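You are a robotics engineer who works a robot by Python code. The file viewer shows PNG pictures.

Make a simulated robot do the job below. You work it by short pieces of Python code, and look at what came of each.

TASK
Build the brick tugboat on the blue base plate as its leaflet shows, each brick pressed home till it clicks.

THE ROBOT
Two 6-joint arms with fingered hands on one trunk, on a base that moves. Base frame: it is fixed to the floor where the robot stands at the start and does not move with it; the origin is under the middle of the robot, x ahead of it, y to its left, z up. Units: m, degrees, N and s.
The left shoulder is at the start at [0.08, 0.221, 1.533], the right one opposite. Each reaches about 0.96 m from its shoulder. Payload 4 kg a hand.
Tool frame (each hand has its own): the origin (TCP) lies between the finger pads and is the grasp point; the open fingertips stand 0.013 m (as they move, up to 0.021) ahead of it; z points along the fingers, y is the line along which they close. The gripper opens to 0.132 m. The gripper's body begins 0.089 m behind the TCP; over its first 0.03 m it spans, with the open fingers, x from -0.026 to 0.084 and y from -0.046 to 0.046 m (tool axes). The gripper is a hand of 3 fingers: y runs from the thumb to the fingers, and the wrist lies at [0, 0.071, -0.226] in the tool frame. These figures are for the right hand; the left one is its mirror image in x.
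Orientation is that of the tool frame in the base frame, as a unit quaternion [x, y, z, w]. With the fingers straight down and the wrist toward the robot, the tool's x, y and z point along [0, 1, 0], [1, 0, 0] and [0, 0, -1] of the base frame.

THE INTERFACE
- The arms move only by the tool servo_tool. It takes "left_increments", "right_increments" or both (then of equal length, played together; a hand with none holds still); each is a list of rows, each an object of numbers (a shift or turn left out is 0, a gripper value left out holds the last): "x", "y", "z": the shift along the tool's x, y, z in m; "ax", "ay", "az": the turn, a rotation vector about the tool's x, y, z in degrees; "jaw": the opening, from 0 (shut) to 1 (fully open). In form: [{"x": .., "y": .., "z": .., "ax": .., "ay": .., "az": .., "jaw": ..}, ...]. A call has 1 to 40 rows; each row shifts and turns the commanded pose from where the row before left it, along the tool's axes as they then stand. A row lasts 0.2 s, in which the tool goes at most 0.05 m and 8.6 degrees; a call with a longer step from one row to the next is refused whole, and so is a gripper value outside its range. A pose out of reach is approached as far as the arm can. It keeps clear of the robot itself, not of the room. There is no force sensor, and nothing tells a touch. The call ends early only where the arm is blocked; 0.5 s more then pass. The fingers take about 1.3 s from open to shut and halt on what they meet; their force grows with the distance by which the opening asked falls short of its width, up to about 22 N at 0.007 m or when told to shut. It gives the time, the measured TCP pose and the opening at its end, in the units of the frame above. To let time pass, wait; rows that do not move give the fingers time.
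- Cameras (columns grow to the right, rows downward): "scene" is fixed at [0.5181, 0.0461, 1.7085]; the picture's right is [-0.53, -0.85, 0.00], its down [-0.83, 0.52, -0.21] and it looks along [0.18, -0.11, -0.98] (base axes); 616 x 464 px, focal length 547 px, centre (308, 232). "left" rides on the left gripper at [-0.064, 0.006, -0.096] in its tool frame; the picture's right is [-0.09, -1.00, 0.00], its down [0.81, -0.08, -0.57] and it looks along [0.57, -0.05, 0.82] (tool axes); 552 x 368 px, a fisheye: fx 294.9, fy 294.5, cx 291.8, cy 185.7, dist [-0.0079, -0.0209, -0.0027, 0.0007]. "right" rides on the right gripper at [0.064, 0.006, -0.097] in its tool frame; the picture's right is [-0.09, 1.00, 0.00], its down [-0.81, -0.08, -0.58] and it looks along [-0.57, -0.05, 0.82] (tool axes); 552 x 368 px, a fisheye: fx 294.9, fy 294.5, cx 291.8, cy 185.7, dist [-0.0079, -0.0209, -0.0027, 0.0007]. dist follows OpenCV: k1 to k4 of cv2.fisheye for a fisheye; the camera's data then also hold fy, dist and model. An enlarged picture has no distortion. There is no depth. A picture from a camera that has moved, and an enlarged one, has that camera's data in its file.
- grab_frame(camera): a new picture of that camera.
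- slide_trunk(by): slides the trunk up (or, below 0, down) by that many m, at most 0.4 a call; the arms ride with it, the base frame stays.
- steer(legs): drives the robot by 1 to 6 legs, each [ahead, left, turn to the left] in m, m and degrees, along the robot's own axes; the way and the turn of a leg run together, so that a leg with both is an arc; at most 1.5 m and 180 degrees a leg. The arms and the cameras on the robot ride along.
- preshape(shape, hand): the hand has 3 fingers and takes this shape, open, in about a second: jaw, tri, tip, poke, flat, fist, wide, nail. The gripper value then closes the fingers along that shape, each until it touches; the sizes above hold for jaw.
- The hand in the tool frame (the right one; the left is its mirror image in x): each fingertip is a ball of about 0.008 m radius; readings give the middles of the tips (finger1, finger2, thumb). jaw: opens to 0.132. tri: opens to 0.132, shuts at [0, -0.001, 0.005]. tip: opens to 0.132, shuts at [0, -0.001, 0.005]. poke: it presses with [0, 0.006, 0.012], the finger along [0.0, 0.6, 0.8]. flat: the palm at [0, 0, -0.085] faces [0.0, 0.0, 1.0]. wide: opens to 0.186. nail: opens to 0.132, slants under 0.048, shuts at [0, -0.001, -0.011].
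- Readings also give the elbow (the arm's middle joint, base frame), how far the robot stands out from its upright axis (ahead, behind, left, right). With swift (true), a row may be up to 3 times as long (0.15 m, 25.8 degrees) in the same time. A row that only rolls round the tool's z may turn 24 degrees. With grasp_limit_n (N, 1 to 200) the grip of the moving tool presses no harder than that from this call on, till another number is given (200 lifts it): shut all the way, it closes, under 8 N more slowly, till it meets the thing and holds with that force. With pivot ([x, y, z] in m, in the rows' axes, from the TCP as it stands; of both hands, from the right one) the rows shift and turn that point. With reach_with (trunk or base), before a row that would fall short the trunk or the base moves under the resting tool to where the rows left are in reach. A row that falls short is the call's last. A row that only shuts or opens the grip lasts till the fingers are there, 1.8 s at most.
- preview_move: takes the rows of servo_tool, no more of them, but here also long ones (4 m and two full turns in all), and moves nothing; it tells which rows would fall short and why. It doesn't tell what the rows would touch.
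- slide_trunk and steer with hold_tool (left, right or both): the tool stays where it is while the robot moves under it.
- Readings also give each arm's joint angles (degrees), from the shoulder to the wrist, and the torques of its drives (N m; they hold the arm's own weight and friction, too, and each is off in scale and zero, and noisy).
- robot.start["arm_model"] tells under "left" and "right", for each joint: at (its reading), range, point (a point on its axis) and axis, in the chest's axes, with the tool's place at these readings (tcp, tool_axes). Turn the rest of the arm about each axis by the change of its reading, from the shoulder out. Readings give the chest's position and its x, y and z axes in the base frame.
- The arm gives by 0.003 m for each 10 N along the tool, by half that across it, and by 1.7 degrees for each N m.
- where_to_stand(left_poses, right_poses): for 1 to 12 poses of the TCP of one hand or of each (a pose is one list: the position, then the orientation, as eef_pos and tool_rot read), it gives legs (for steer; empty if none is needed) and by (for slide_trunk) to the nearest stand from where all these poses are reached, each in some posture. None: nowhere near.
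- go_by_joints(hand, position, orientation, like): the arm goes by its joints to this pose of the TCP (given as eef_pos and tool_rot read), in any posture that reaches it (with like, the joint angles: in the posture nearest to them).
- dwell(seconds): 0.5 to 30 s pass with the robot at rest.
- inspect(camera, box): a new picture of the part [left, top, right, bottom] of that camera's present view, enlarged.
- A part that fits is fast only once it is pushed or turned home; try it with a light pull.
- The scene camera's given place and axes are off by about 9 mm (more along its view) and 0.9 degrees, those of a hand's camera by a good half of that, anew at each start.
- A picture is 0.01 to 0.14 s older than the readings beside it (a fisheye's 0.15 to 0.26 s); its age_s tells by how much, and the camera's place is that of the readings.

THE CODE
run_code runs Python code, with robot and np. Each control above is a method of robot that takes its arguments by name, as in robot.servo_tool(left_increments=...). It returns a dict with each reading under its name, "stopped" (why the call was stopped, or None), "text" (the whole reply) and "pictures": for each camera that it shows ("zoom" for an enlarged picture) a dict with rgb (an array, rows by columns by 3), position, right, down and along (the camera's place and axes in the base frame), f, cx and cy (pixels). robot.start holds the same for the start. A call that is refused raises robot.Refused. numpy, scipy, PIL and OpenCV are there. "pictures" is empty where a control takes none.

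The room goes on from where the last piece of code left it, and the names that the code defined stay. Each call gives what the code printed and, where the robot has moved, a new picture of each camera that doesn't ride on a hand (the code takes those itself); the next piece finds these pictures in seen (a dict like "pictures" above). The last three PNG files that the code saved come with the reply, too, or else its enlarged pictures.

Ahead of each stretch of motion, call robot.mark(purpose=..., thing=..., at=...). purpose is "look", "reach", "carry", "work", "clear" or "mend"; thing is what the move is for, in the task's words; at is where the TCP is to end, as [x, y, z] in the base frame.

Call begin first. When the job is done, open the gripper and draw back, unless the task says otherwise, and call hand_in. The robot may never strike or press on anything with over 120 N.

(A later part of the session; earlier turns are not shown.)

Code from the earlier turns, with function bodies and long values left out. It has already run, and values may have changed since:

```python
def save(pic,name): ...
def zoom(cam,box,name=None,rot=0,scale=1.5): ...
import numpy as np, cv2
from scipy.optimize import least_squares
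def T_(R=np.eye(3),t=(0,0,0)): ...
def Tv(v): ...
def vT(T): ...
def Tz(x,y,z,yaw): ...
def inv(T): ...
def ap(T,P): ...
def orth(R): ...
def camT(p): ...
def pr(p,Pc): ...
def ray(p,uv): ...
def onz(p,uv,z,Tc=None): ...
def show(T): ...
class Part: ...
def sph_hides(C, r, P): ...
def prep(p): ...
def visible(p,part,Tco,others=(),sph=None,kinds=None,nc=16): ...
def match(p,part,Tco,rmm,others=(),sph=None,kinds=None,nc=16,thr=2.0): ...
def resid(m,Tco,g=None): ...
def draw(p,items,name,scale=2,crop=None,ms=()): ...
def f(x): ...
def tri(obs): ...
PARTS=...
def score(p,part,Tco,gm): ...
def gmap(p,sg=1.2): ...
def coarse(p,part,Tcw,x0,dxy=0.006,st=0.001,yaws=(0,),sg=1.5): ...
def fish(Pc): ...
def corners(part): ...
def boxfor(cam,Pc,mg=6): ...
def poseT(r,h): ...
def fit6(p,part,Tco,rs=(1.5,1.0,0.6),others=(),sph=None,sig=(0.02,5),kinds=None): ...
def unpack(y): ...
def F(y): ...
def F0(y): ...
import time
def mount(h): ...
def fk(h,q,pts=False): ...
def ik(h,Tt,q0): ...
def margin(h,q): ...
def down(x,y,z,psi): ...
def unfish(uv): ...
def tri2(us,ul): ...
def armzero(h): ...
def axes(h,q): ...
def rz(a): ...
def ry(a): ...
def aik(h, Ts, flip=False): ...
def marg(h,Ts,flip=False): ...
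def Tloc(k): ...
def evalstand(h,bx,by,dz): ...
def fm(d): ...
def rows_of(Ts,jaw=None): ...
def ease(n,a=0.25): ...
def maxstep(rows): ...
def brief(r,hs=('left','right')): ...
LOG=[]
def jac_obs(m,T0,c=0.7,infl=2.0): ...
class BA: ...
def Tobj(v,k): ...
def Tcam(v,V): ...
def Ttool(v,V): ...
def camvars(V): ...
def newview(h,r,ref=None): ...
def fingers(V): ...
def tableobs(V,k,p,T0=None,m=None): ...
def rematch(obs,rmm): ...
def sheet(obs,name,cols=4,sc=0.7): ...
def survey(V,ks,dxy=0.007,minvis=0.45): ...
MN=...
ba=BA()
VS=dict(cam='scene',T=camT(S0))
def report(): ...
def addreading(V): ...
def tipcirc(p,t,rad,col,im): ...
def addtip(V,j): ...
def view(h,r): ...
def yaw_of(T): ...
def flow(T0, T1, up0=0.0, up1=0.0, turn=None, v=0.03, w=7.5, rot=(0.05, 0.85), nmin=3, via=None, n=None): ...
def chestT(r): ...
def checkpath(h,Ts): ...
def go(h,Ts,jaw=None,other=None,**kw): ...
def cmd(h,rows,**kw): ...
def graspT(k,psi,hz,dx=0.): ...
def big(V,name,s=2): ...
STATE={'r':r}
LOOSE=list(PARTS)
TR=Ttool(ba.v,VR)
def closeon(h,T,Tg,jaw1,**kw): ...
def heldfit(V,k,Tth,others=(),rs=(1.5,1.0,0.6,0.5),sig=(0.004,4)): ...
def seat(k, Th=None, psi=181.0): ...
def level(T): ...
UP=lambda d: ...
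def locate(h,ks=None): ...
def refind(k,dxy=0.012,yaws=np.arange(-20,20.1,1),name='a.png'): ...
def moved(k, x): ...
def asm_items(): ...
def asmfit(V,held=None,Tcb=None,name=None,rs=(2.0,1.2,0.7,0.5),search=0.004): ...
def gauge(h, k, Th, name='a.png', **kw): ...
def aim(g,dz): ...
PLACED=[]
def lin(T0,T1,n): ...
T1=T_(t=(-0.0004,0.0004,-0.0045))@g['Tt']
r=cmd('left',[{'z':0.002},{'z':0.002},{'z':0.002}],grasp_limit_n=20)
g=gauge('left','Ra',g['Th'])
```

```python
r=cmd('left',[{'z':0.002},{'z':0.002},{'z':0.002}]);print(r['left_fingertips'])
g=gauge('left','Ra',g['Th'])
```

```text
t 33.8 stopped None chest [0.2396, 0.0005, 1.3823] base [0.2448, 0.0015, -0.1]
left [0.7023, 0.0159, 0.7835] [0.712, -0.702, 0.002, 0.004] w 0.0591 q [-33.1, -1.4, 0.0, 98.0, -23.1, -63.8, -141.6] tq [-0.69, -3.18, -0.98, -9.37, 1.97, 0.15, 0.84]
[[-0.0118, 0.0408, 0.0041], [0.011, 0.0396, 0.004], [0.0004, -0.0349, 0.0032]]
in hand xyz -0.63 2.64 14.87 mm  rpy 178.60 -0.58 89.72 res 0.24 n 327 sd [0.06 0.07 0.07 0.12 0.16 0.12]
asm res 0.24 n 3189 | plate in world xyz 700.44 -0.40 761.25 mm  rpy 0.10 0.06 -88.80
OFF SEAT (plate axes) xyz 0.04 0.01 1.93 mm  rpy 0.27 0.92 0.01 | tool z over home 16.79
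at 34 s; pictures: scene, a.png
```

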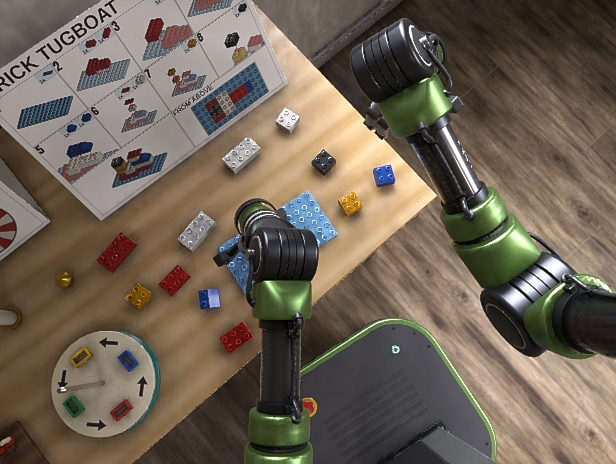

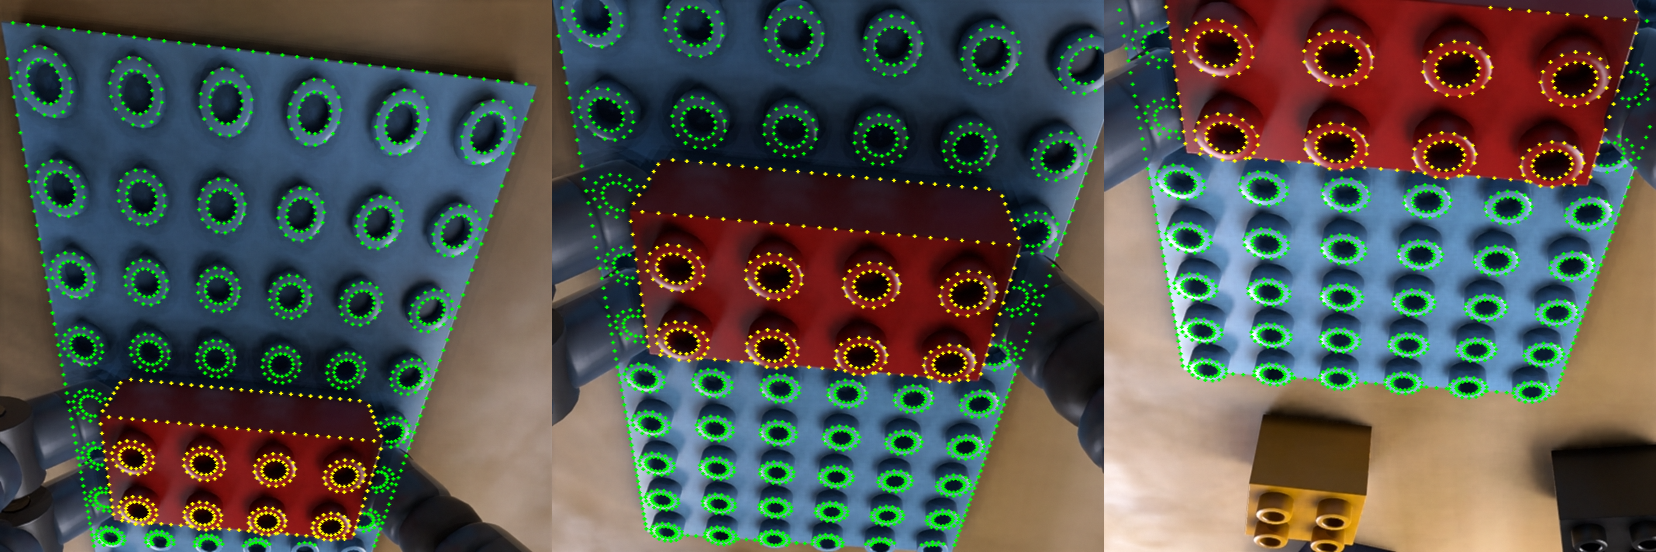

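```python
robot.mark(purpose='work',thing='red 2x4 brick',at=[0.701,0.0165,0.808])
rows=[{'z':-0.008},{'z':-0.008},{'z':-0.001,'jaw':0.56},{'z':-0.001},{'z':-0.009},{'z':-0.011},{'z':-0.005},{'jaw':0.015}]
r=cmd('left',rows,grasp_limit_n=200);print(r['left_fingertips'])
def sitgauge(h,k,S,dz=0.002,name='a.png'):
    # a part that sits on its studs, not held
    time.sleep(0.5);V=view(h,STATE['r']);Tct=inv(MN[h]@Tv(ba.v[h]));sph=fingers(V)
    Tcb0=inv(Tcam(ba.v,V))@Tobj(ba.v,'base')
    Tcb=asmfit(V,(k,Tcb0@UP(dz)@S))
    oth=[(PARTS[q],Tcb@Tloc(q)) for q in PLACED]
    p=zoom(h,boxfor(h,ap(Tcb@S,corners(PARTS[k])),12))
    gm=gmap(p,1.5);best=[]
    for z in np.arange(-0.0005,0.0052,0.0003):
        idx,P,_,_=visible(p,PARTS[k],Tcb@UP(z)@S,oth,sph);uv=(pr(p,ap(Tcb@UP(z)@S,P[idx]))-.5).astype(np.float32)
        best.append((cv2.remap(gm,uv[None,:,0],uv[None,:,1],cv2.INTER_LINEAR).mean(),z))
    z=max(best)[1];T0=Tcb@UP(z)@S;T=T0
    for rmm in(1.0,0.7,0.5):
        m=match(p,PARTS[k],T,rmm,oth,sph)
        s=least_squares(lambda y:np.r_[resid(m,T0@Tv(y))*m['w'],y/[5e-5,5e-5,.003,.02,.02,.001]],vT(inv(T0)@T),loss='cauchy',f_scale=0.6,x_scale=[.001]*3+[.02]*3);T=T0@Tv(s.x)
    Tt=inv(Tcb)@Tct;Tb=inv(Tcb)@T;E=T_(Tb[:3,:3]@S[:3,:3].T,Tb[:3,3]-S[:3,3])
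    print(k,'SITS',show(E),'res %.2f n %d'%(np.median(abs(resid(m,T))),len(m['idx'])),'| tool over seat (mm)',((Tt[:3,3]-S[:3,3])*1000).round(2))
    if name: draw(p,[(PARTS[k],T)],name,1.5)
    return dict(V=V,Tt=Tt,Tb=Tb,S=S,E=E,Tcb=Tcb,h=h,k=k,Th=inv(Tt)@Tb)
g=sitgauge('left','Ra',g['S']);big(g['V'],'b.png')
```

```text
t 38.9 stopped None chest [0.2449, -0.0009, 1.3822] base [0.2448, 0.0014, -0.1]
left [0.7033, 0.0158, 0.8115] [0.713, -0.701, 0.001, 0.003] w 0.0 q [-33.4, -1.7, 0.0, 103.1, -22.8, -68.2, -143.2] tq [-0.1, 8.92, -0.97, 5.11, 0.19, 0.17, 0.35]
[[-0.0118, 0.0011, 0.0041], [0.0119, 0.0018, 0.0042], [0.0007, -0.0038, 0.0016]]
asm res 0.25 n 1593 | plate in world xyz 700.15 -0.23 761.53 mm  rpy -0.01 0.08 -88.81
Ra SITS xyz -0.03 -0.01 2.11 mm  rpy 0.49 0.48 -0.01 res 0.47 n 161 | tool over seat (mm) [ 0.43  2.87 43.24]
at 39 s; pictures: scene, a.png, b.png
```

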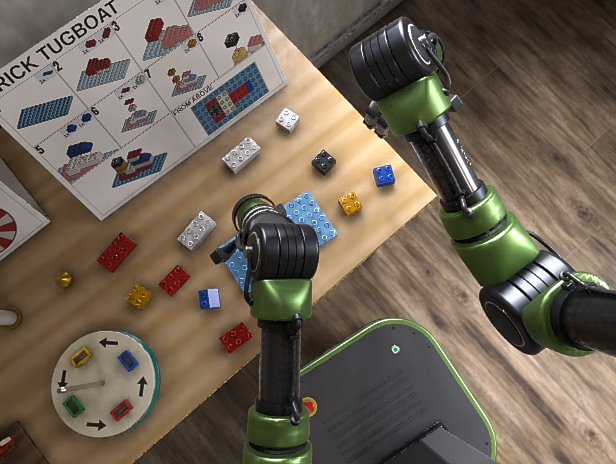

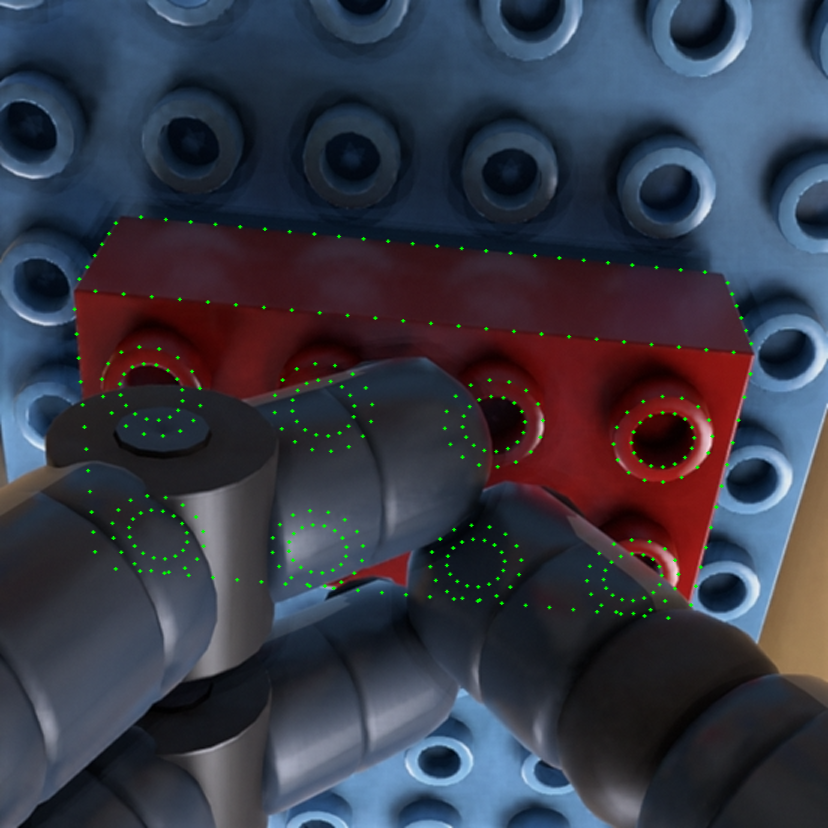

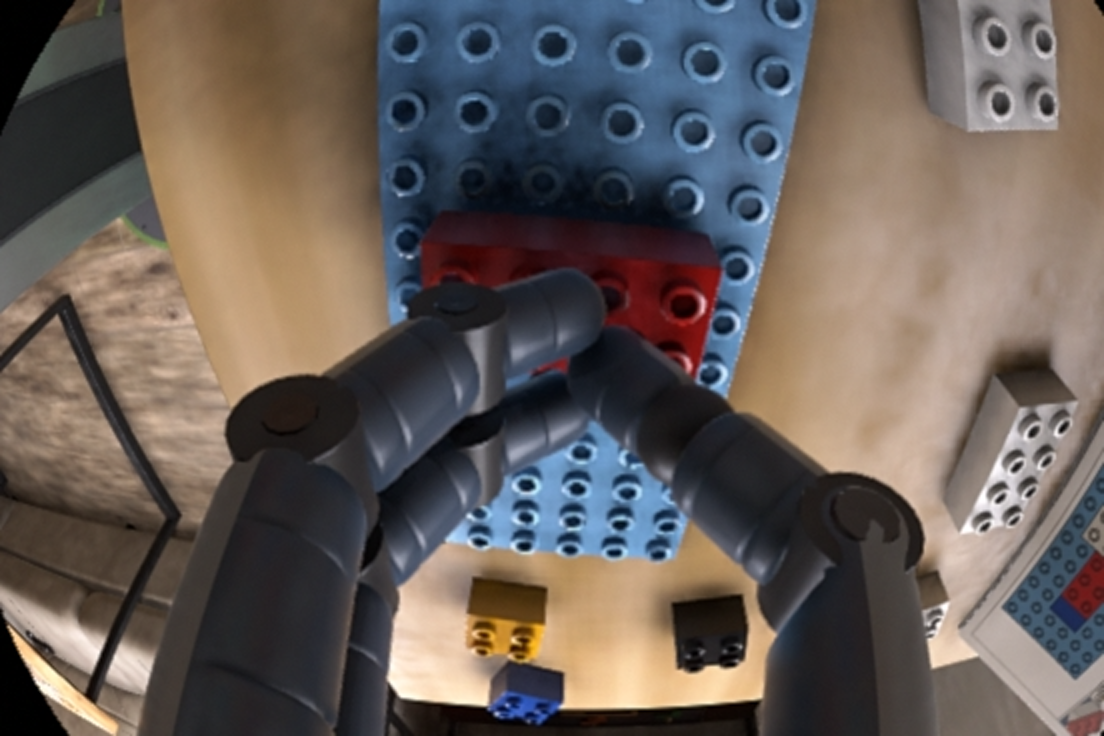

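```python
rows=[{'y':0.0014,'z':0.005},{'z':0.005},{'z':0.005},{'z':0.005},{'z':0.004}]
r=cmd('left',rows);print(r['left_fingertips'])
g=sitgauge('left','Ra',g['S'])
```

```text
t 40.6 stopped None chest [0.2416, -0.0, 1.3831] base [0.2447, 0.0015, -0.1]
left [0.7011, 0.0148, 0.7973] [0.713, -0.701, 0.006, 0.001] w 0.0 q [-33.5, -2.0, 0.0, 101.2, -23.4, -65.9, -142.0] tq [-0.34, -0.26, -0.93, -5.44, 1.61, 0.03, 0.78]
[[-0.0124, 0.0006, 0.0025], [0.0119, 0.0002, 0.0022], [-0.0001, -0.0018, 0.0003]]
asm res 0.24 n 1621 | plate in world xyz 700.26 -0.10 760.82 mm  rpy -0.01 -0.04 -88.92
Ra SITS xyz 0.01 -0.00 0.12 mm  rpy 0.22 -0.35 -0.03 res 0.40 n 145 | tool over seat (mm) [ 0.68  0.23 31.74]
at 41 s; pictures: scene, a.png
```

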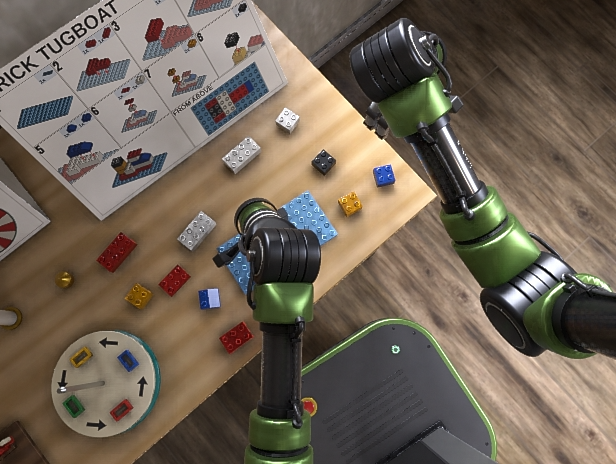

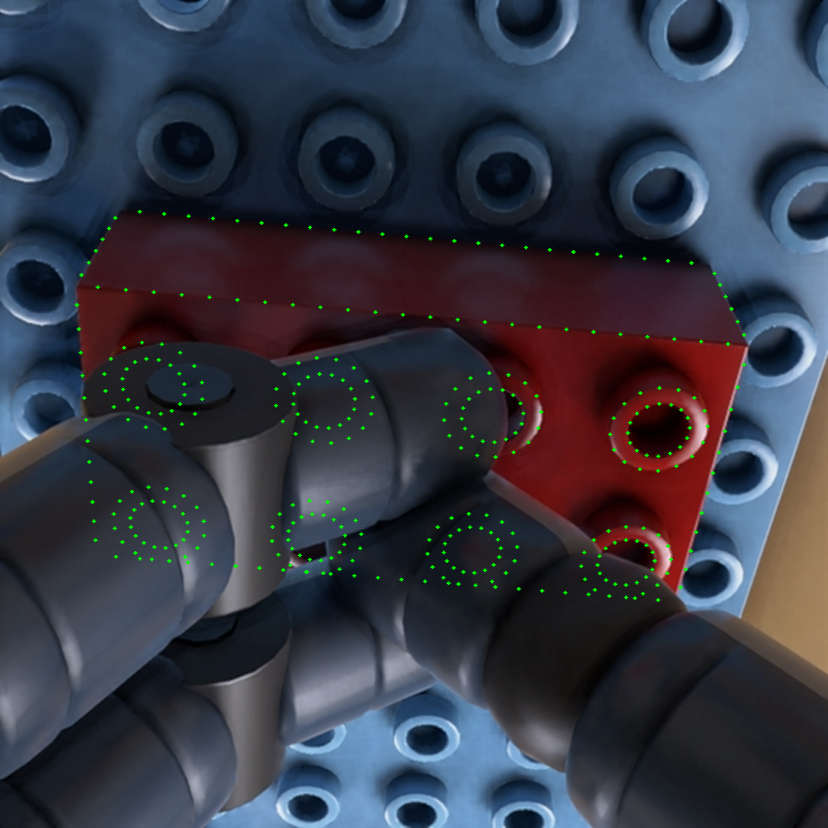

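```python
lib10=r'''
def rowT(r): return Tv(np.r_[[r.get(k,0) for k in 'xyz'],np.radians([r.get(k,0) for k in('ax','ay','az')])])
def cmd(h,rows,other=None,**kw):
    a={h+'_increments':rows}
    if other: a[other[0]+'_increments']=other[1]
    r=robot.servo_tool(**a,**kw);STATE['r']=r;LOG.append(r);brief(r,[h]+([other[0]] if other else []))
    for hh,rr in [(h,rows)]+([other] if other else []):
        for x in rr: CMD[hh]=CMD[hh]@rowT(x)
    if r['stopped']: print('STOPPED',r['text'][:600])
    return r
def go(h,Ts,jaw=None,other=None,**kw):
    if jaw is not None and np.isscalar(jaw): jaw=[jaw]*(len(Ts)-1)
    return cmd(h,rows_of(Ts,jaw),other,**kw)
def anchor(h,T,f=1.):
    d=vT(inv(CMD[h])@T);print('   lag (tool axes, mm/deg)',(d*[1e3,1e3,1e3,57.3,57.3,57.3]).round(2));CMD[h]=CMD[h]@Tv(d*f)
def TBw(): return Tobj(ba.v,'base')
def trace(Ts): print(np.array([T[:3,3] for T in Ts]).round(3).tolist())
'''
open('lib10.py','w').write(lib10);exec(lib10)
PLACED.append('Ra')
Tw=TBw()@g['Tt']
CMD={'left':down(Tw[0,3]+0.001,Tw[1,3],(TBw()@g['S'])[2,3]+0.0195,yaw_of(Tw)),'right':TR}
Tg=graspT('R3',ba.v['R3'][2]+270,0.0200)
Ts_=flow(CMD['left'],UP(0.002)@Tg,0.04,0.035,v=0.025);checkpath('left',Ts_);trace(Ts_)
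robot.mark(purpose='reach',thing='red 2x3 brick',at=Tg[:3,3].tolist())
n_=len(Ts_)-1
r=go('left',Ts_,[None]*3+[0.38]*(n_-3))
V,n,TL=locate('left');anchor('left',TL);print('off goal',show(inv(Tg)@TL));big(V,'a.png');print(r['left_fingertips'])
def scenecheck(name='b.png'):
    # the built parts' heights from the fixed camera
    Tcb=inv(Tcam(ba.v,VS))@TBw();p=zoom('scene',[215,188,340,282])
    draw(p,[(PARTS[k],Tcb@T) for k,T in asm_items()],name,2)
scenecheck()
```

```text
left rows 12 margin 19.7 at 10 q [-21.0, -24.0, -0.0, 121.0, -18.0, -61.0, -152.0]
[[0.701, 0.016, 0.786], [0.701, 0.016, 0.793], [0.7, 0.017, 0.807], [0.692, 0.027, 0.824], [0.678, 0.044, 0.829], [0.664, 0.062, 0.83], [0.649, 0.08, 0.829], [0.635, 0.097, 0.828], [0.62, 0.115, 0.824], [0.606, 0.132, 0.818], [0.597, 0.144, 0.803], [0.596, 0.145, 0.789], [0.596, 0.145, 0.782]]
t 43.6 stopped None chest [0.2431, 0.0002, 1.3827] base [0.2448, 0.0014, -0.1]
left [0.5961, 0.1463, 0.7791] [0.726, -0.688, 0.001, 0.004] w 0.0486 q [-20.6, -25.6, 0.0, 118.3, -17.7, -56.6, -151.0] tq [-0.65, 0.46, -0.88, 5.73, 0.21, 0.14, 0.38]
tool xyz 595.66 146.87 780.09 mm  rpy 179.57 -0.41 -87.07 psi -177.08 sd [0.05 0.02 0.06 0.05 0.06 0.03] ['R3', 'S']
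   lag (tool axes, mm/deg) [-1.77  0.18  1.98 -0.43  0.41  0.11]
off goal xyz -1.77 0.18 -0.02 mm  rpy -0.43 0.41 0.11
[[-0.012, 0.0336, 0.0058], [0.0117, 0.0327, 0.0054], [-0.0004, -0.034, 0.0047]]
at 44 s; pictures: scene, a.png, b.png
```

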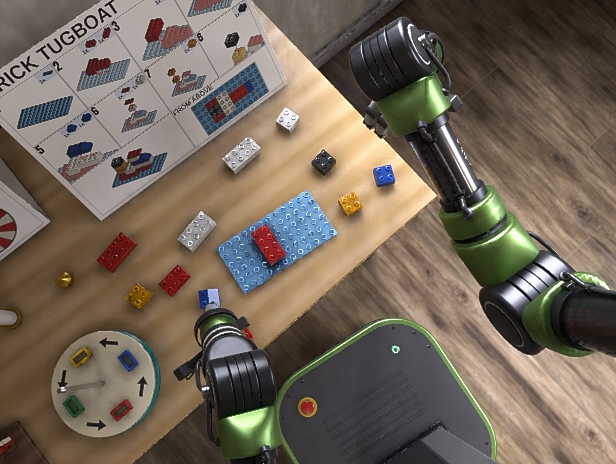

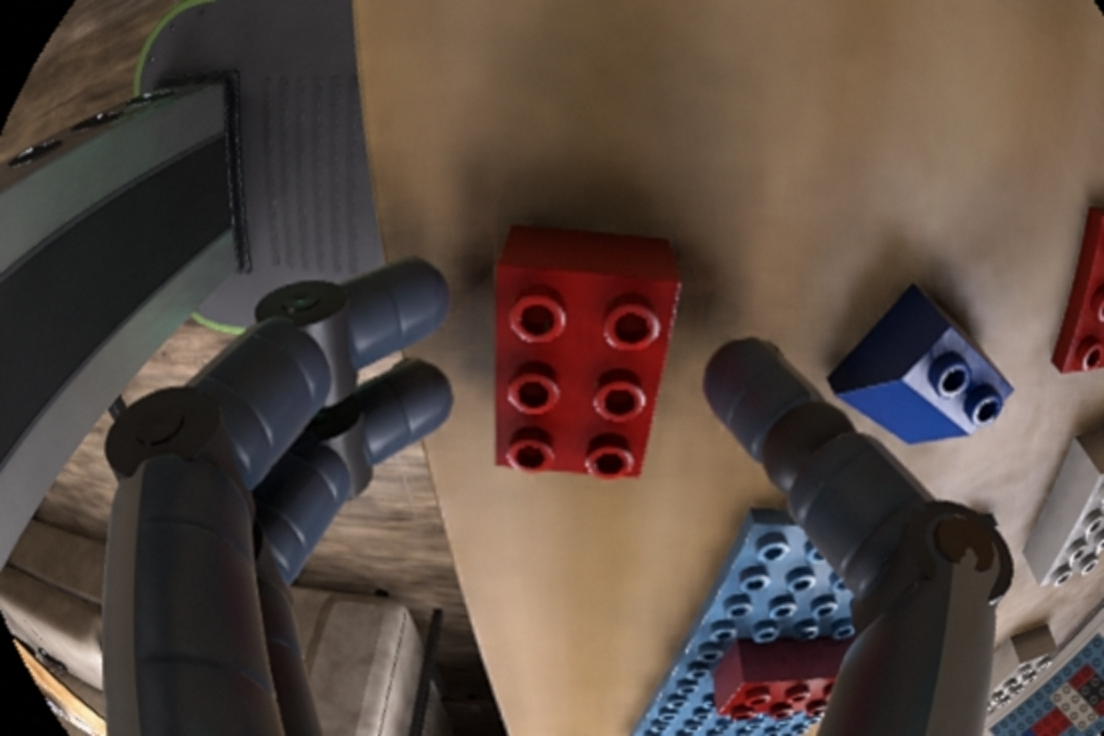

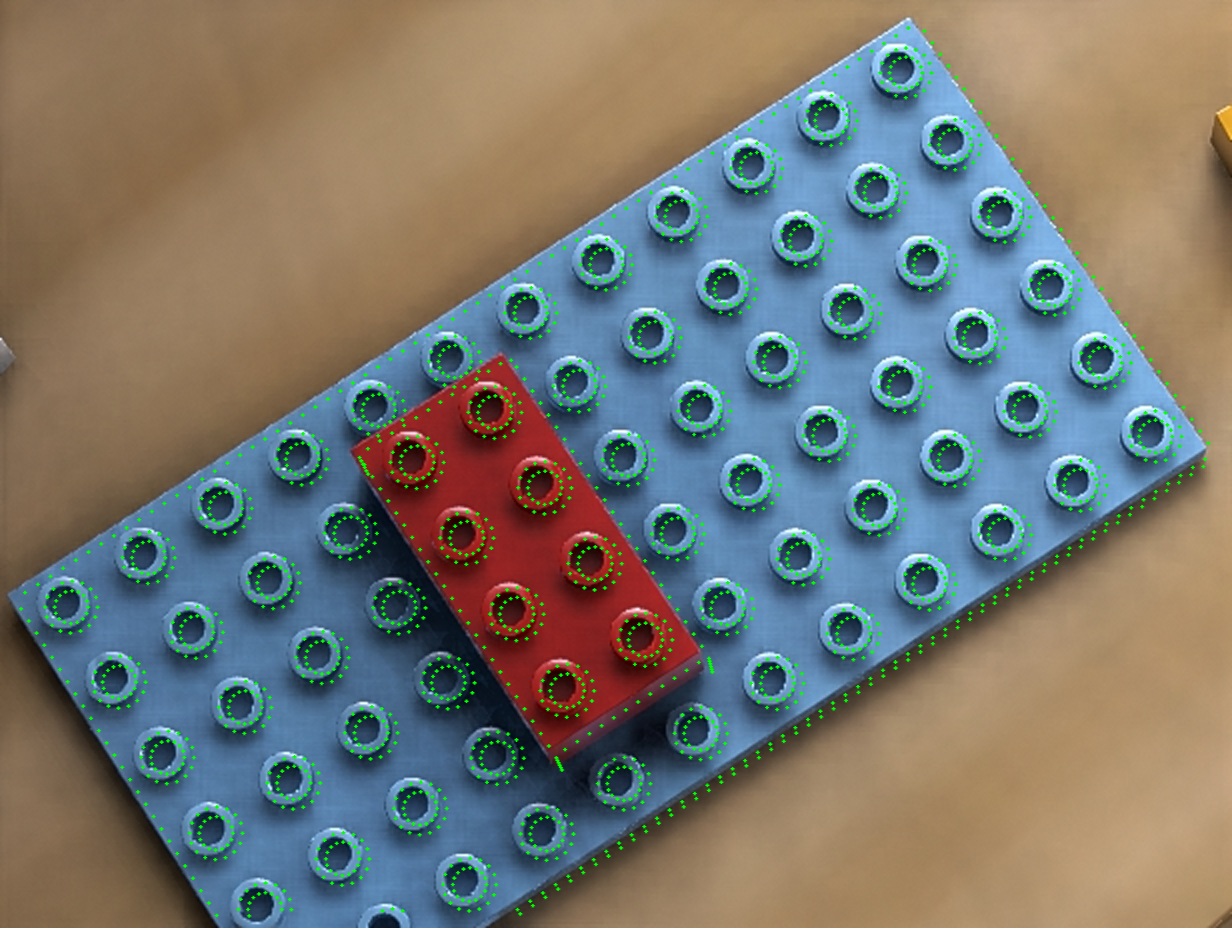

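```python
def replate(name=None):
    Tcw=inv(Tcam(ba.v,VS));z=ba.v['zt'][0];x0=ba.v['base'];p=zoom('scene',boxfor('scene',ap(Tcw@TBw(),corners(PARTS['base'])),6))
    its=asm_items();sc,x=coarse(p,PARTS['base'],Tcw,[x0[0],x0[1],z,x0[2]],0.006,0.0007,np.arange(-2,2.1,.5));y=np.array([x[0],x[1],x[3]])
    Tb=lambda y:Tcw@Tz(y[0],y[1],z,y[2])
    for rmm in(1.2,0.7):
        ms=[(match(p,PARTS[k],Tb(y)@T,rmm,[(PARTS[q],Tb(y)@U) for q,U in its if q!=k]),T) for k,T in its];ms=[a for a in ms if a[0] is not None]
        s=least_squares(lambda y:np.concatenate([resid(m,Tb(y)@T)*m['w'] for m,T in ms]),y,loss='cauchy',f_scale=0.4,x_scale=[.001,.001,1]);y=s.x
    print('plate was',x0.round(4),'now',y.round(4),'res %.2f'%np.median(abs(s.fun)));moved('base',y)
    if name: draw(p,[(PARTS[k],Tb(y)@T) for k,T in its],name,2)
replate()
def grip(h,k,T,Tg,jaw1,N=7):
    rows=rows_of([T,Tg],[jaw1])+[{'jaw':0.0}]
    r=cmd(h,rows,grasp_limit_n=N);print(r[h+'_fingertips'])
    T0=Tobj(ba.v,k);LOOSE.remove(k)
    time.sleep(0.5);V=view(h,r);Tw=Tg
    Th,p,Tco,m=heldfit(V,k,inv(Tg)@T0,rs=(2.5,1.5,1.0,0.6,0.5));draw(p,[(PARTS[k],Tco)],'a.png',1.5)
    return Th
Th=grip('left','R3',TL,Tg,0.31)
```

```text
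plate was [ 7.00100e-01  5.00000e-04 -8.87256e+01] now [ 7.0160e-01  1.3000e-03 -8.8702e+01] res 0.17
t 45.2 stopped None chest [0.2433, 0.0001, 1.3827] base [0.2448, 0.0014, -0.1]
left [0.5977, 0.1445, 0.7803] [0.727, -0.687, -0.002, -0.003] w 0.0278 q [-21.8, -25.3, 0.0, 118.3, -19.3, -57.1, -149.7] tq [-0.21, 0.91, -0.83, 5.01, 0.2, 0.3, 0.36]
[[-0.0118, 0.022, 0.0062], [0.0121, 0.0237, 0.0051], [0.0008, -0.0223, 0.0034]]
in hand xyz 0.31 0.10 20.64 mm  rpy -179.22 0.38 0.67 res 0.29 n 243 sd [0.1  0.08 0.1  0.2  0.12 0.08]
at 45 s; pictures: scene, a.png
```

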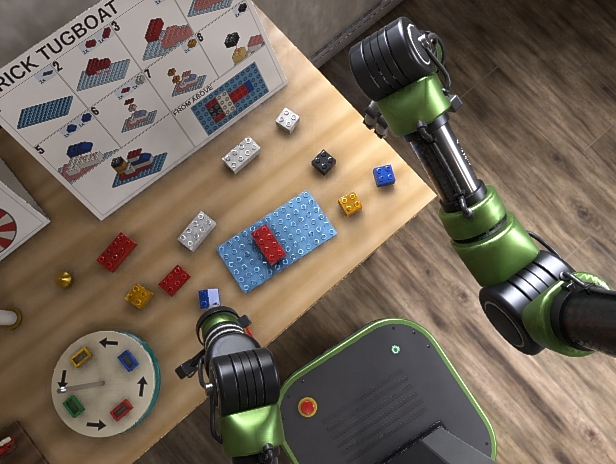

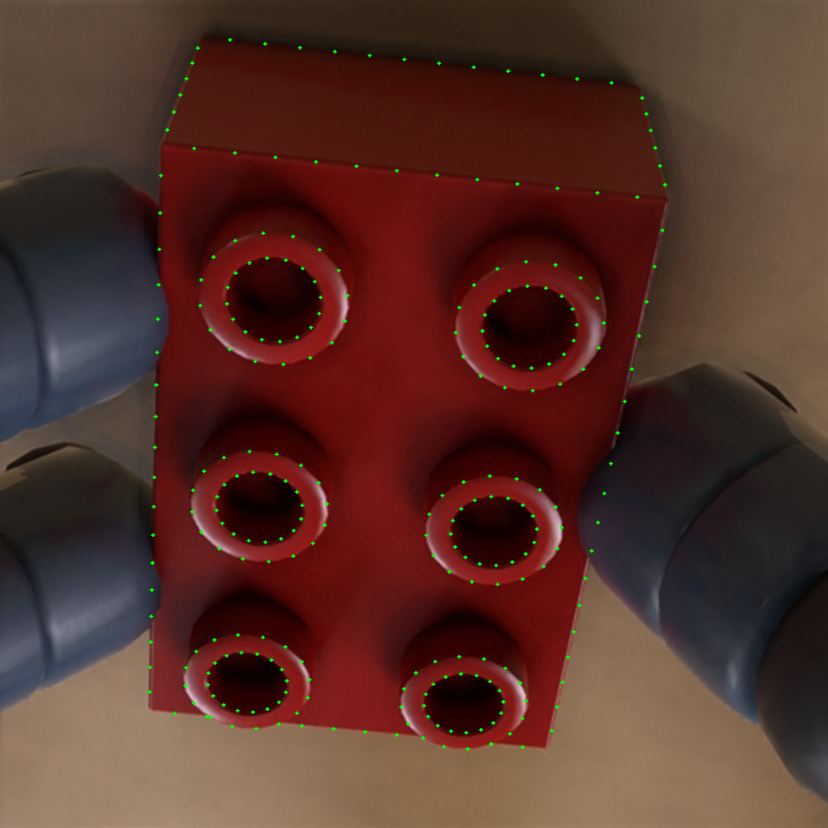

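```python
Tseat=seat('R3',Th)@inv(Th)
robot.mark(purpose='carry',thing='red 2x3 brick',at=Tseat[:3,3].tolist())
r=cmd('left',[{'z':-0.005},{'z':-0.008},{'z':-0.008}]);print(r['left_fingertips'])
V,n,TL=locate('left',['S','P','Wb']);anchor('left',TL,0.5)
Th,p,Tco,m=heldfit(V,'R3',Th);big(V,'b.png',1.5)
```

```text
t 46.3 stopped None chest [0.2432, 0.0001, 1.3827] base [0.2448, 0.0014, -0.1]
left [0.5958, 0.1447, 0.8028] [0.727, -0.687, -0.002, -0.003] w 0.0278 q [-21.8, -25.6, 0.0, 121.9, -18.7, -60.3, -150.9] tq [0.16, 1.03, -0.92, 5.33, 0.35, 0.16, 0.34]
[[-0.0118, 0.022, 0.0062], [0.0121, 0.0237, 0.0051], [0.0008, -0.0223, 0.0034]]
tool xyz 595.14 144.86 799.92 mm  rpy 179.97 0.28 -86.73 psi -176.73 sd [0.05 0.05 0.11 0.03 0.02 0.01] ['S', 'P', 'Wb']
   lag (tool axes, mm/deg) [ 0.22  0.8   1.15 -0.03 -0.28 -0.24]
in hand xyz 0.47 0.14 20.64 mm  rpy -179.43 0.91 0.66 res 0.24 n 243 sd [0.08 0.08 0.09 0.2  0.11 0.09]
at 46 s; pictures: scene, b.png
```

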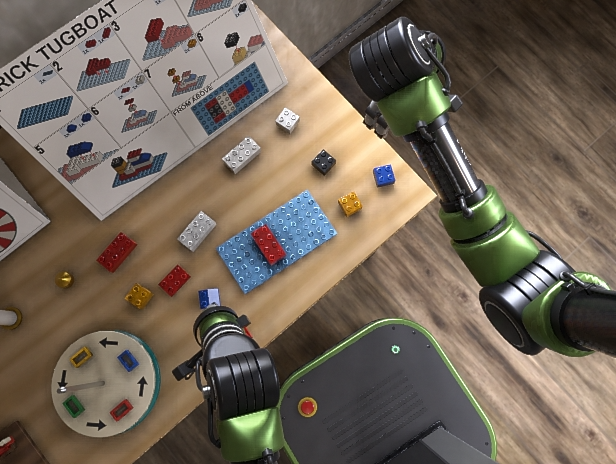

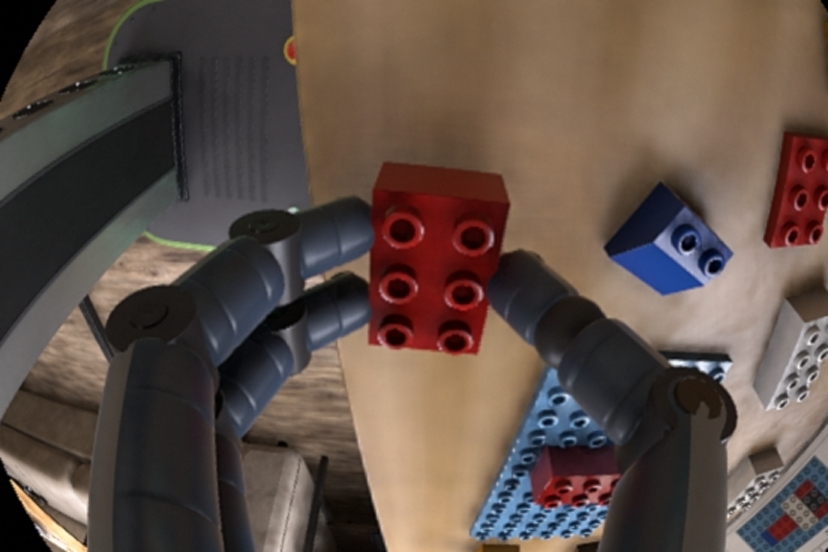

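```python
def hoverT(k,Th,dz=0.013,du=0.):
    return T_(t=TBw()[:3,:3]@[du,0,dz])@seat(k,Th)@inv(Th)
def clearance(k,Th,Ts,ks=None):
    # least gap between the carried part and what is built or lies about
    P=PARTS[k].feats()[0];best=(9,None,None)
    obs=[(q,TBw()@Tloc(q)) for q in PLACED]+[(q,Tobj(ba.v,q)) for q in LOOSE]
    for i in range(len(Ts)-1):
        for T in lin(Ts[i],Ts[i+1],4):
            W=ap(T@Th,P)
            for q,U in obs:
                a,b,h=PARTS[q].dims();L=ap(inv(U),W)
                d1=np.linalg.norm(np.maximum(np.c_[abs(L[:,0])-a,abs(L[:,1])-b,L[:,2]-h],0),axis=1).min()
                d2=np.linalg.norm(np.maximum(np.c_[abs(L[:,0])-a+.003,abs(L[:,1])-b+.003,L[:,2]-h-.0045],0),axis=1).min()
                if min(d1,d2)<best[0]: best=(min(d1,d2),q,i)
    print('least gap %.1f mm to %s at row %s'%(best[0]*1000,best[1],best[2]))
Tg=hoverT('R3',Th,0.014,0.004)
Ts_=flow(CMD['left'],Tg,0.028,0.04,v=0.024);checkpath('left',Ts_);trace(Ts_);clearance('R3',Th,Ts_)
```

```text
left rows 13 margin 19.5 at 2 q [-22.0, -24.0, -0.0, 124.0, -18.0, -64.0, -152.0]
[[0.596, 0.145, 0.8], [0.596, 0.145, 0.807], [0.598, 0.142, 0.82], [0.607, 0.126, 0.831], [0.62, 0.106, 0.836], [0.632, 0.086, 0.839], [0.645, 0.066, 0.841], [0.657, 0.046, 0.843], [0.67, 0.026, 0.843], [0.683, 0.005, 0.842], [0.695, -0.015, 0.837], [0.702, -0.026, 0.822], [0.703, -0.027, 0.808], [0.703, -0.027, 0.801]]
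least gap 4.6 mm to Ra at row 12
at 46 s; pictures: none, as the robot has not moved
```

```python
r=go('left',Ts_)
g=gauge('left','R3',Th);anchor('left',TBw()@g['Tt'])
```

```text
t 49.3 stopped None chest [0.2447, -0.0005, 1.3843] base [0.2448, 0.0014, -0.1]
left [0.7026, -0.0264, 0.804] [0.718, -0.696, -0.01, -0.003] w 0.0278 q [-39.0, 2.7, 0.0, 97.2, -26.9, -70.4, -137.1] tq [0.15, 9.76, -0.87, 5.28, 0.14, 0.25, 0.39]
in hand xyz 0.37 0.20 20.61 mm  rpy -179.61 0.90 0.66 res 0.29 n 243 sd [0.09 0.08 0.1  0.2  0.12 0.09]
asm res 0.27 n 2501 | plate in world xyz 701.77 1.13 758.77 mm  rpy -0.05 -0.10 -88.62
OFF SEAT (plate axes) xyz 3.03 -0.21 17.51 mm  rpy -0.18 0.19 -0.20 | tool z over home 38.12
   lag (tool axes, mm/deg) [-0.87  0.16 -3.46 -0.   -0.18  0.2 ]
at 49 s; pictures: scene, a.png
```

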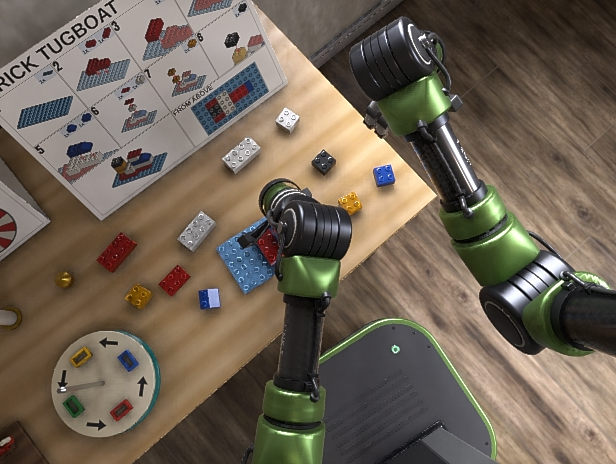

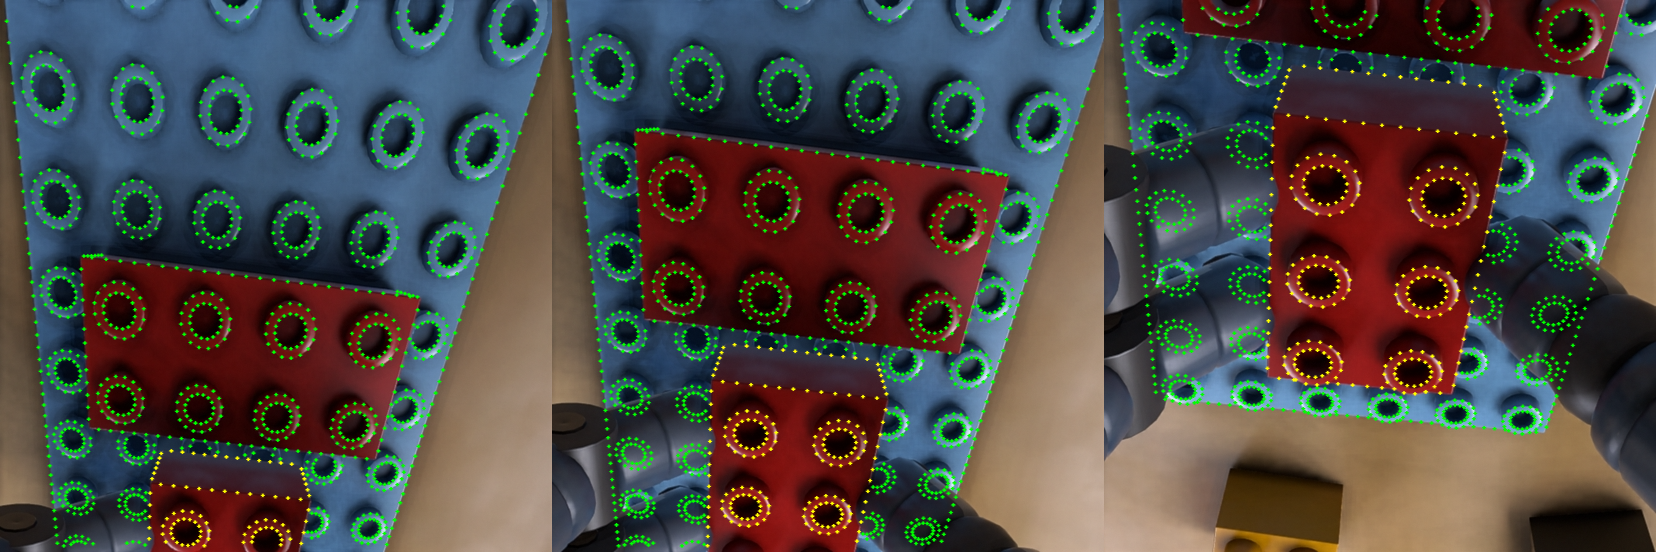

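```python
def approach(g,dz=0.0052,du=0.,dv=0.,n=3):
    T0=g['Tt'];T1=T_(t=(du,dv,0))@aim(g,dz);Ts=lin(T0,T1,n);fl=np.minimum(1,np.linspace(0,1,n+1)*1.5);fz=ease(n)
    for T,a,b in zip(Ts,fl,fz): T[:2,3]=T0[:2,3]+(T1[:2,3]-T0[:2,3])*a;T[2,3]=T0[2,3]+(T1[2,3]-T0[2,3])*b
    r=go(g['h'],Ts);g2=gauge(g['h'],g['k'],g['Th']);anchor(g['h'],TBw()@g2['Tt']);return g2
g=approach(g,0.0052,0.0002)
```

```text
t 50.3 stopped None chest [0.2446, -0.0004, 1.3843] base [0.2448, 0.0014, -0.1]
left [0.7026, -0.0251, 0.7915] [0.721, -0.692, -0.006, -0.003] w 0.0278 q [-38.9, 2.4, 0.0, 95.4, -27.6, -68.4, -135.5] tq [-0.64, 9.61, -0.85, 4.89, 0.02, 0.22, 0.4]
in hand xyz 0.34 0.13 20.60 mm  rpy -179.44 0.84 0.64 res 0.24 n 228 sd [0.15 0.09 0.14 0.21 0.16 0.08]
asm res 0.26 n 2503 | plate in world xyz 701.38 -0.85 759.34 mm  rpy 0.08 -0.05 -88.50
OFF SEAT (plate axes) xyz 1.44 0.84 5.89 mm  rpy 0.27 -0.05 0.25 | tool z over home 26.49
   lag (tool axes, mm/deg) [ 1.23 -0.71 -0.7   0.09  0.11 -0.24]
at 50 s; pictures: scene, a.png
```

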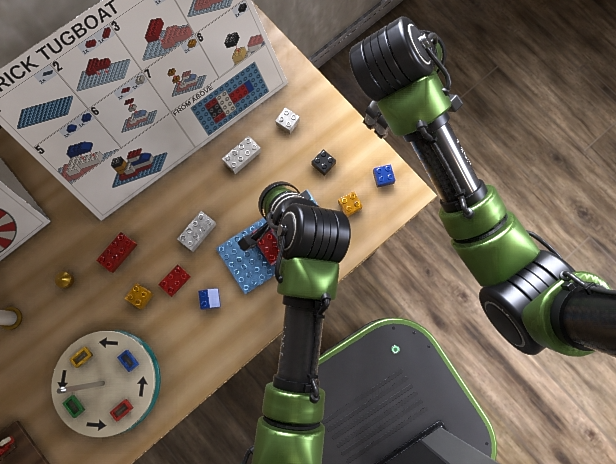

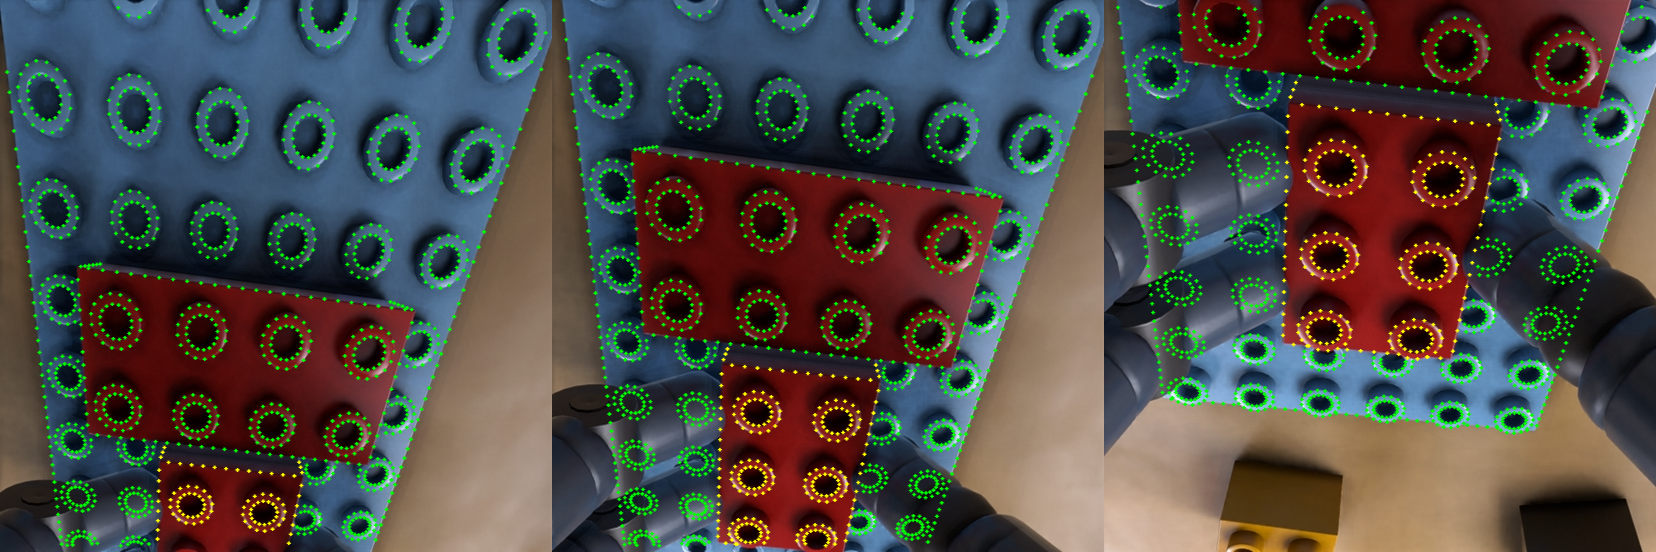

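```python
def seton(g,dz=0.0015,f=1.0):
    T0=g['Tt'];T1=aim(g,dz);T1[:2,3]=T0[:2,3]+f*(T1[:2,3]-T0[:2,3])
    Ta=T1.copy();Ta[2,3]=T0[2,3]-min(0.0004,max(0,g['E'][2,3]-0.005));Tb=T1.copy();Tb[2,3]=(Ta[2,3]+T1[2,3])/2
    r=go(g['h'],[T0,Ta,Tb,T1]);return gauge(g['h'],g['k'],g['Th'])
g=seton(g,0.001,0.9)
```

```text
t 51.2 stopped None chest [0.2441, -0.0008, 1.3827] base [0.2448, 0.0015, -0.1]
left [0.7035, -0.0237, 0.79] [0.718, -0.696, -0.008, -0.002] w 0.0281 q [-38.7, 2.5, 0.0, 94.9, -27.2, -68.1, -136.1] tq [0.23, 7.58, -0.9, 1.9, 0.5, 0.09, 0.45]
in hand xyz 0.40 0.11 20.16 mm  rpy -179.51 0.93 0.44 res 0.20 n 218 sd [0.16 0.09 0.15 0.22 0.17 0.08]
asm res 0.26 n 2499 | plate in world xyz 701.58 0.52 760.11 mm  rpy -0.02 -0.04 -88.60
OFF SEAT (plate axes) xyz 0.16 -0.08 3.08 mm  rpy -0.08 0.09 -0.02 | tool z over home 23.24
at 51 s; pictures: scene, a.png
```

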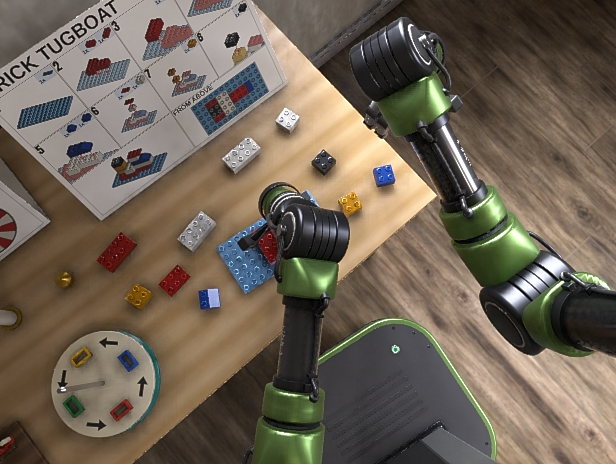

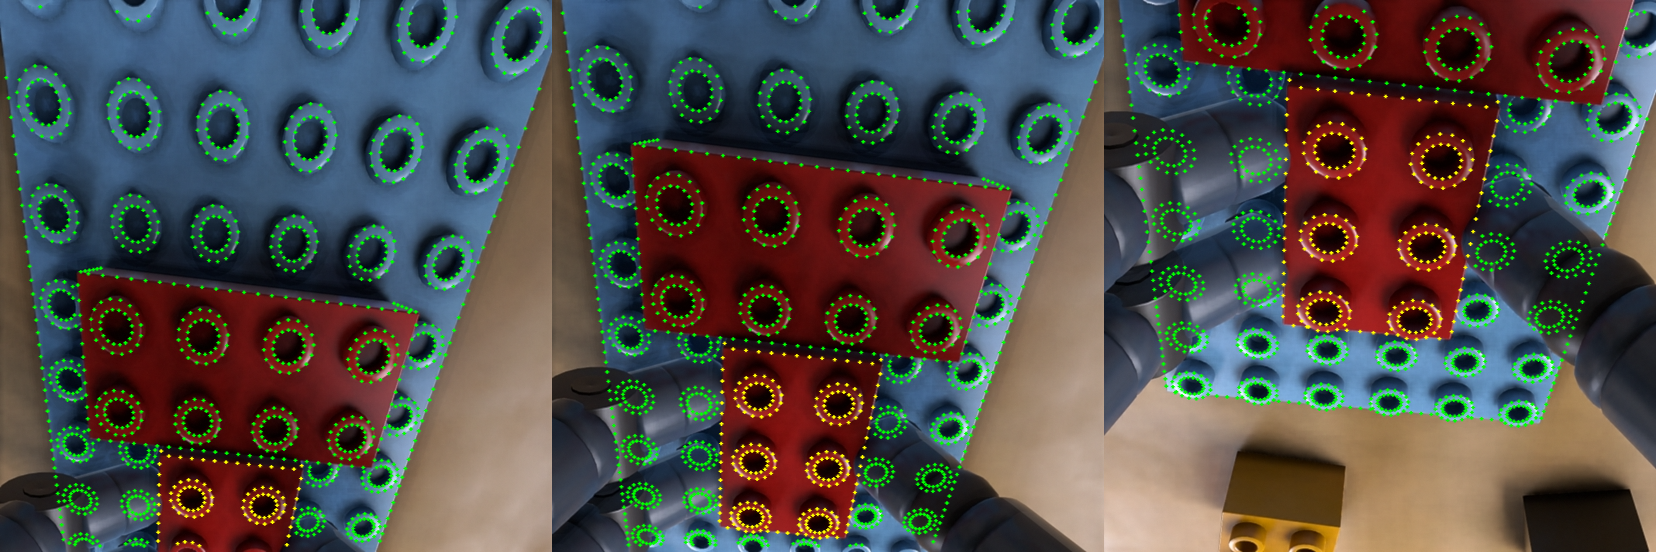

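```python
robot.mark(purpose='work',thing='red 2x3 brick',at=(seat('R3',g['Th'])@inv(g['Th']))[:3,3].tolist())
r=cmd('left',[{'z':0.002},{'z':0.004},{'z':0.004},{'z':0.004}],grasp_limit_n=20);print(r['left_fingertips'])
g=gauge('left','R3',g['Th'],rs=(2.5,1.5,1.0,0.6,0.5))
```

```text
t 52.3 stopped None chest [0.2424, -0.0006, 1.3834] base [0.2448, 0.0015, -0.1]
left [0.7031, -0.023, 0.7831] [0.717, -0.697, -0.007, -0.003] w 0.0295 q [-38.5, 2.7, 0.0, 93.6, -27.3, -66.9, -135.7] tq [-0.28, 1.0, -0.93, -5.03, 1.69, -0.05, 0.67]
[[-0.0119, 0.0215, 0.0045], [0.0117, 0.022, 0.0038], [0.0002, -0.0208, 0.0034]]
in hand xyz 0.17 0.67 17.83 mm  rpy -179.49 0.94 0.40 res 0.17 n 205 sd [0.17 0.09 0.15 0.22 0.17 0.08]
asm res 0.26 n 2426 | plate in world xyz 702.30 0.71 760.54 mm  rpy 0.09 -0.07 -88.62
OFF SEAT (plate axes) xyz 0.06 -0.03 -0.15 mm  rpy 0.12 -0.04 -0.04 | tool z over home 17.68
at 52 s; pictures: scene, a.png
```

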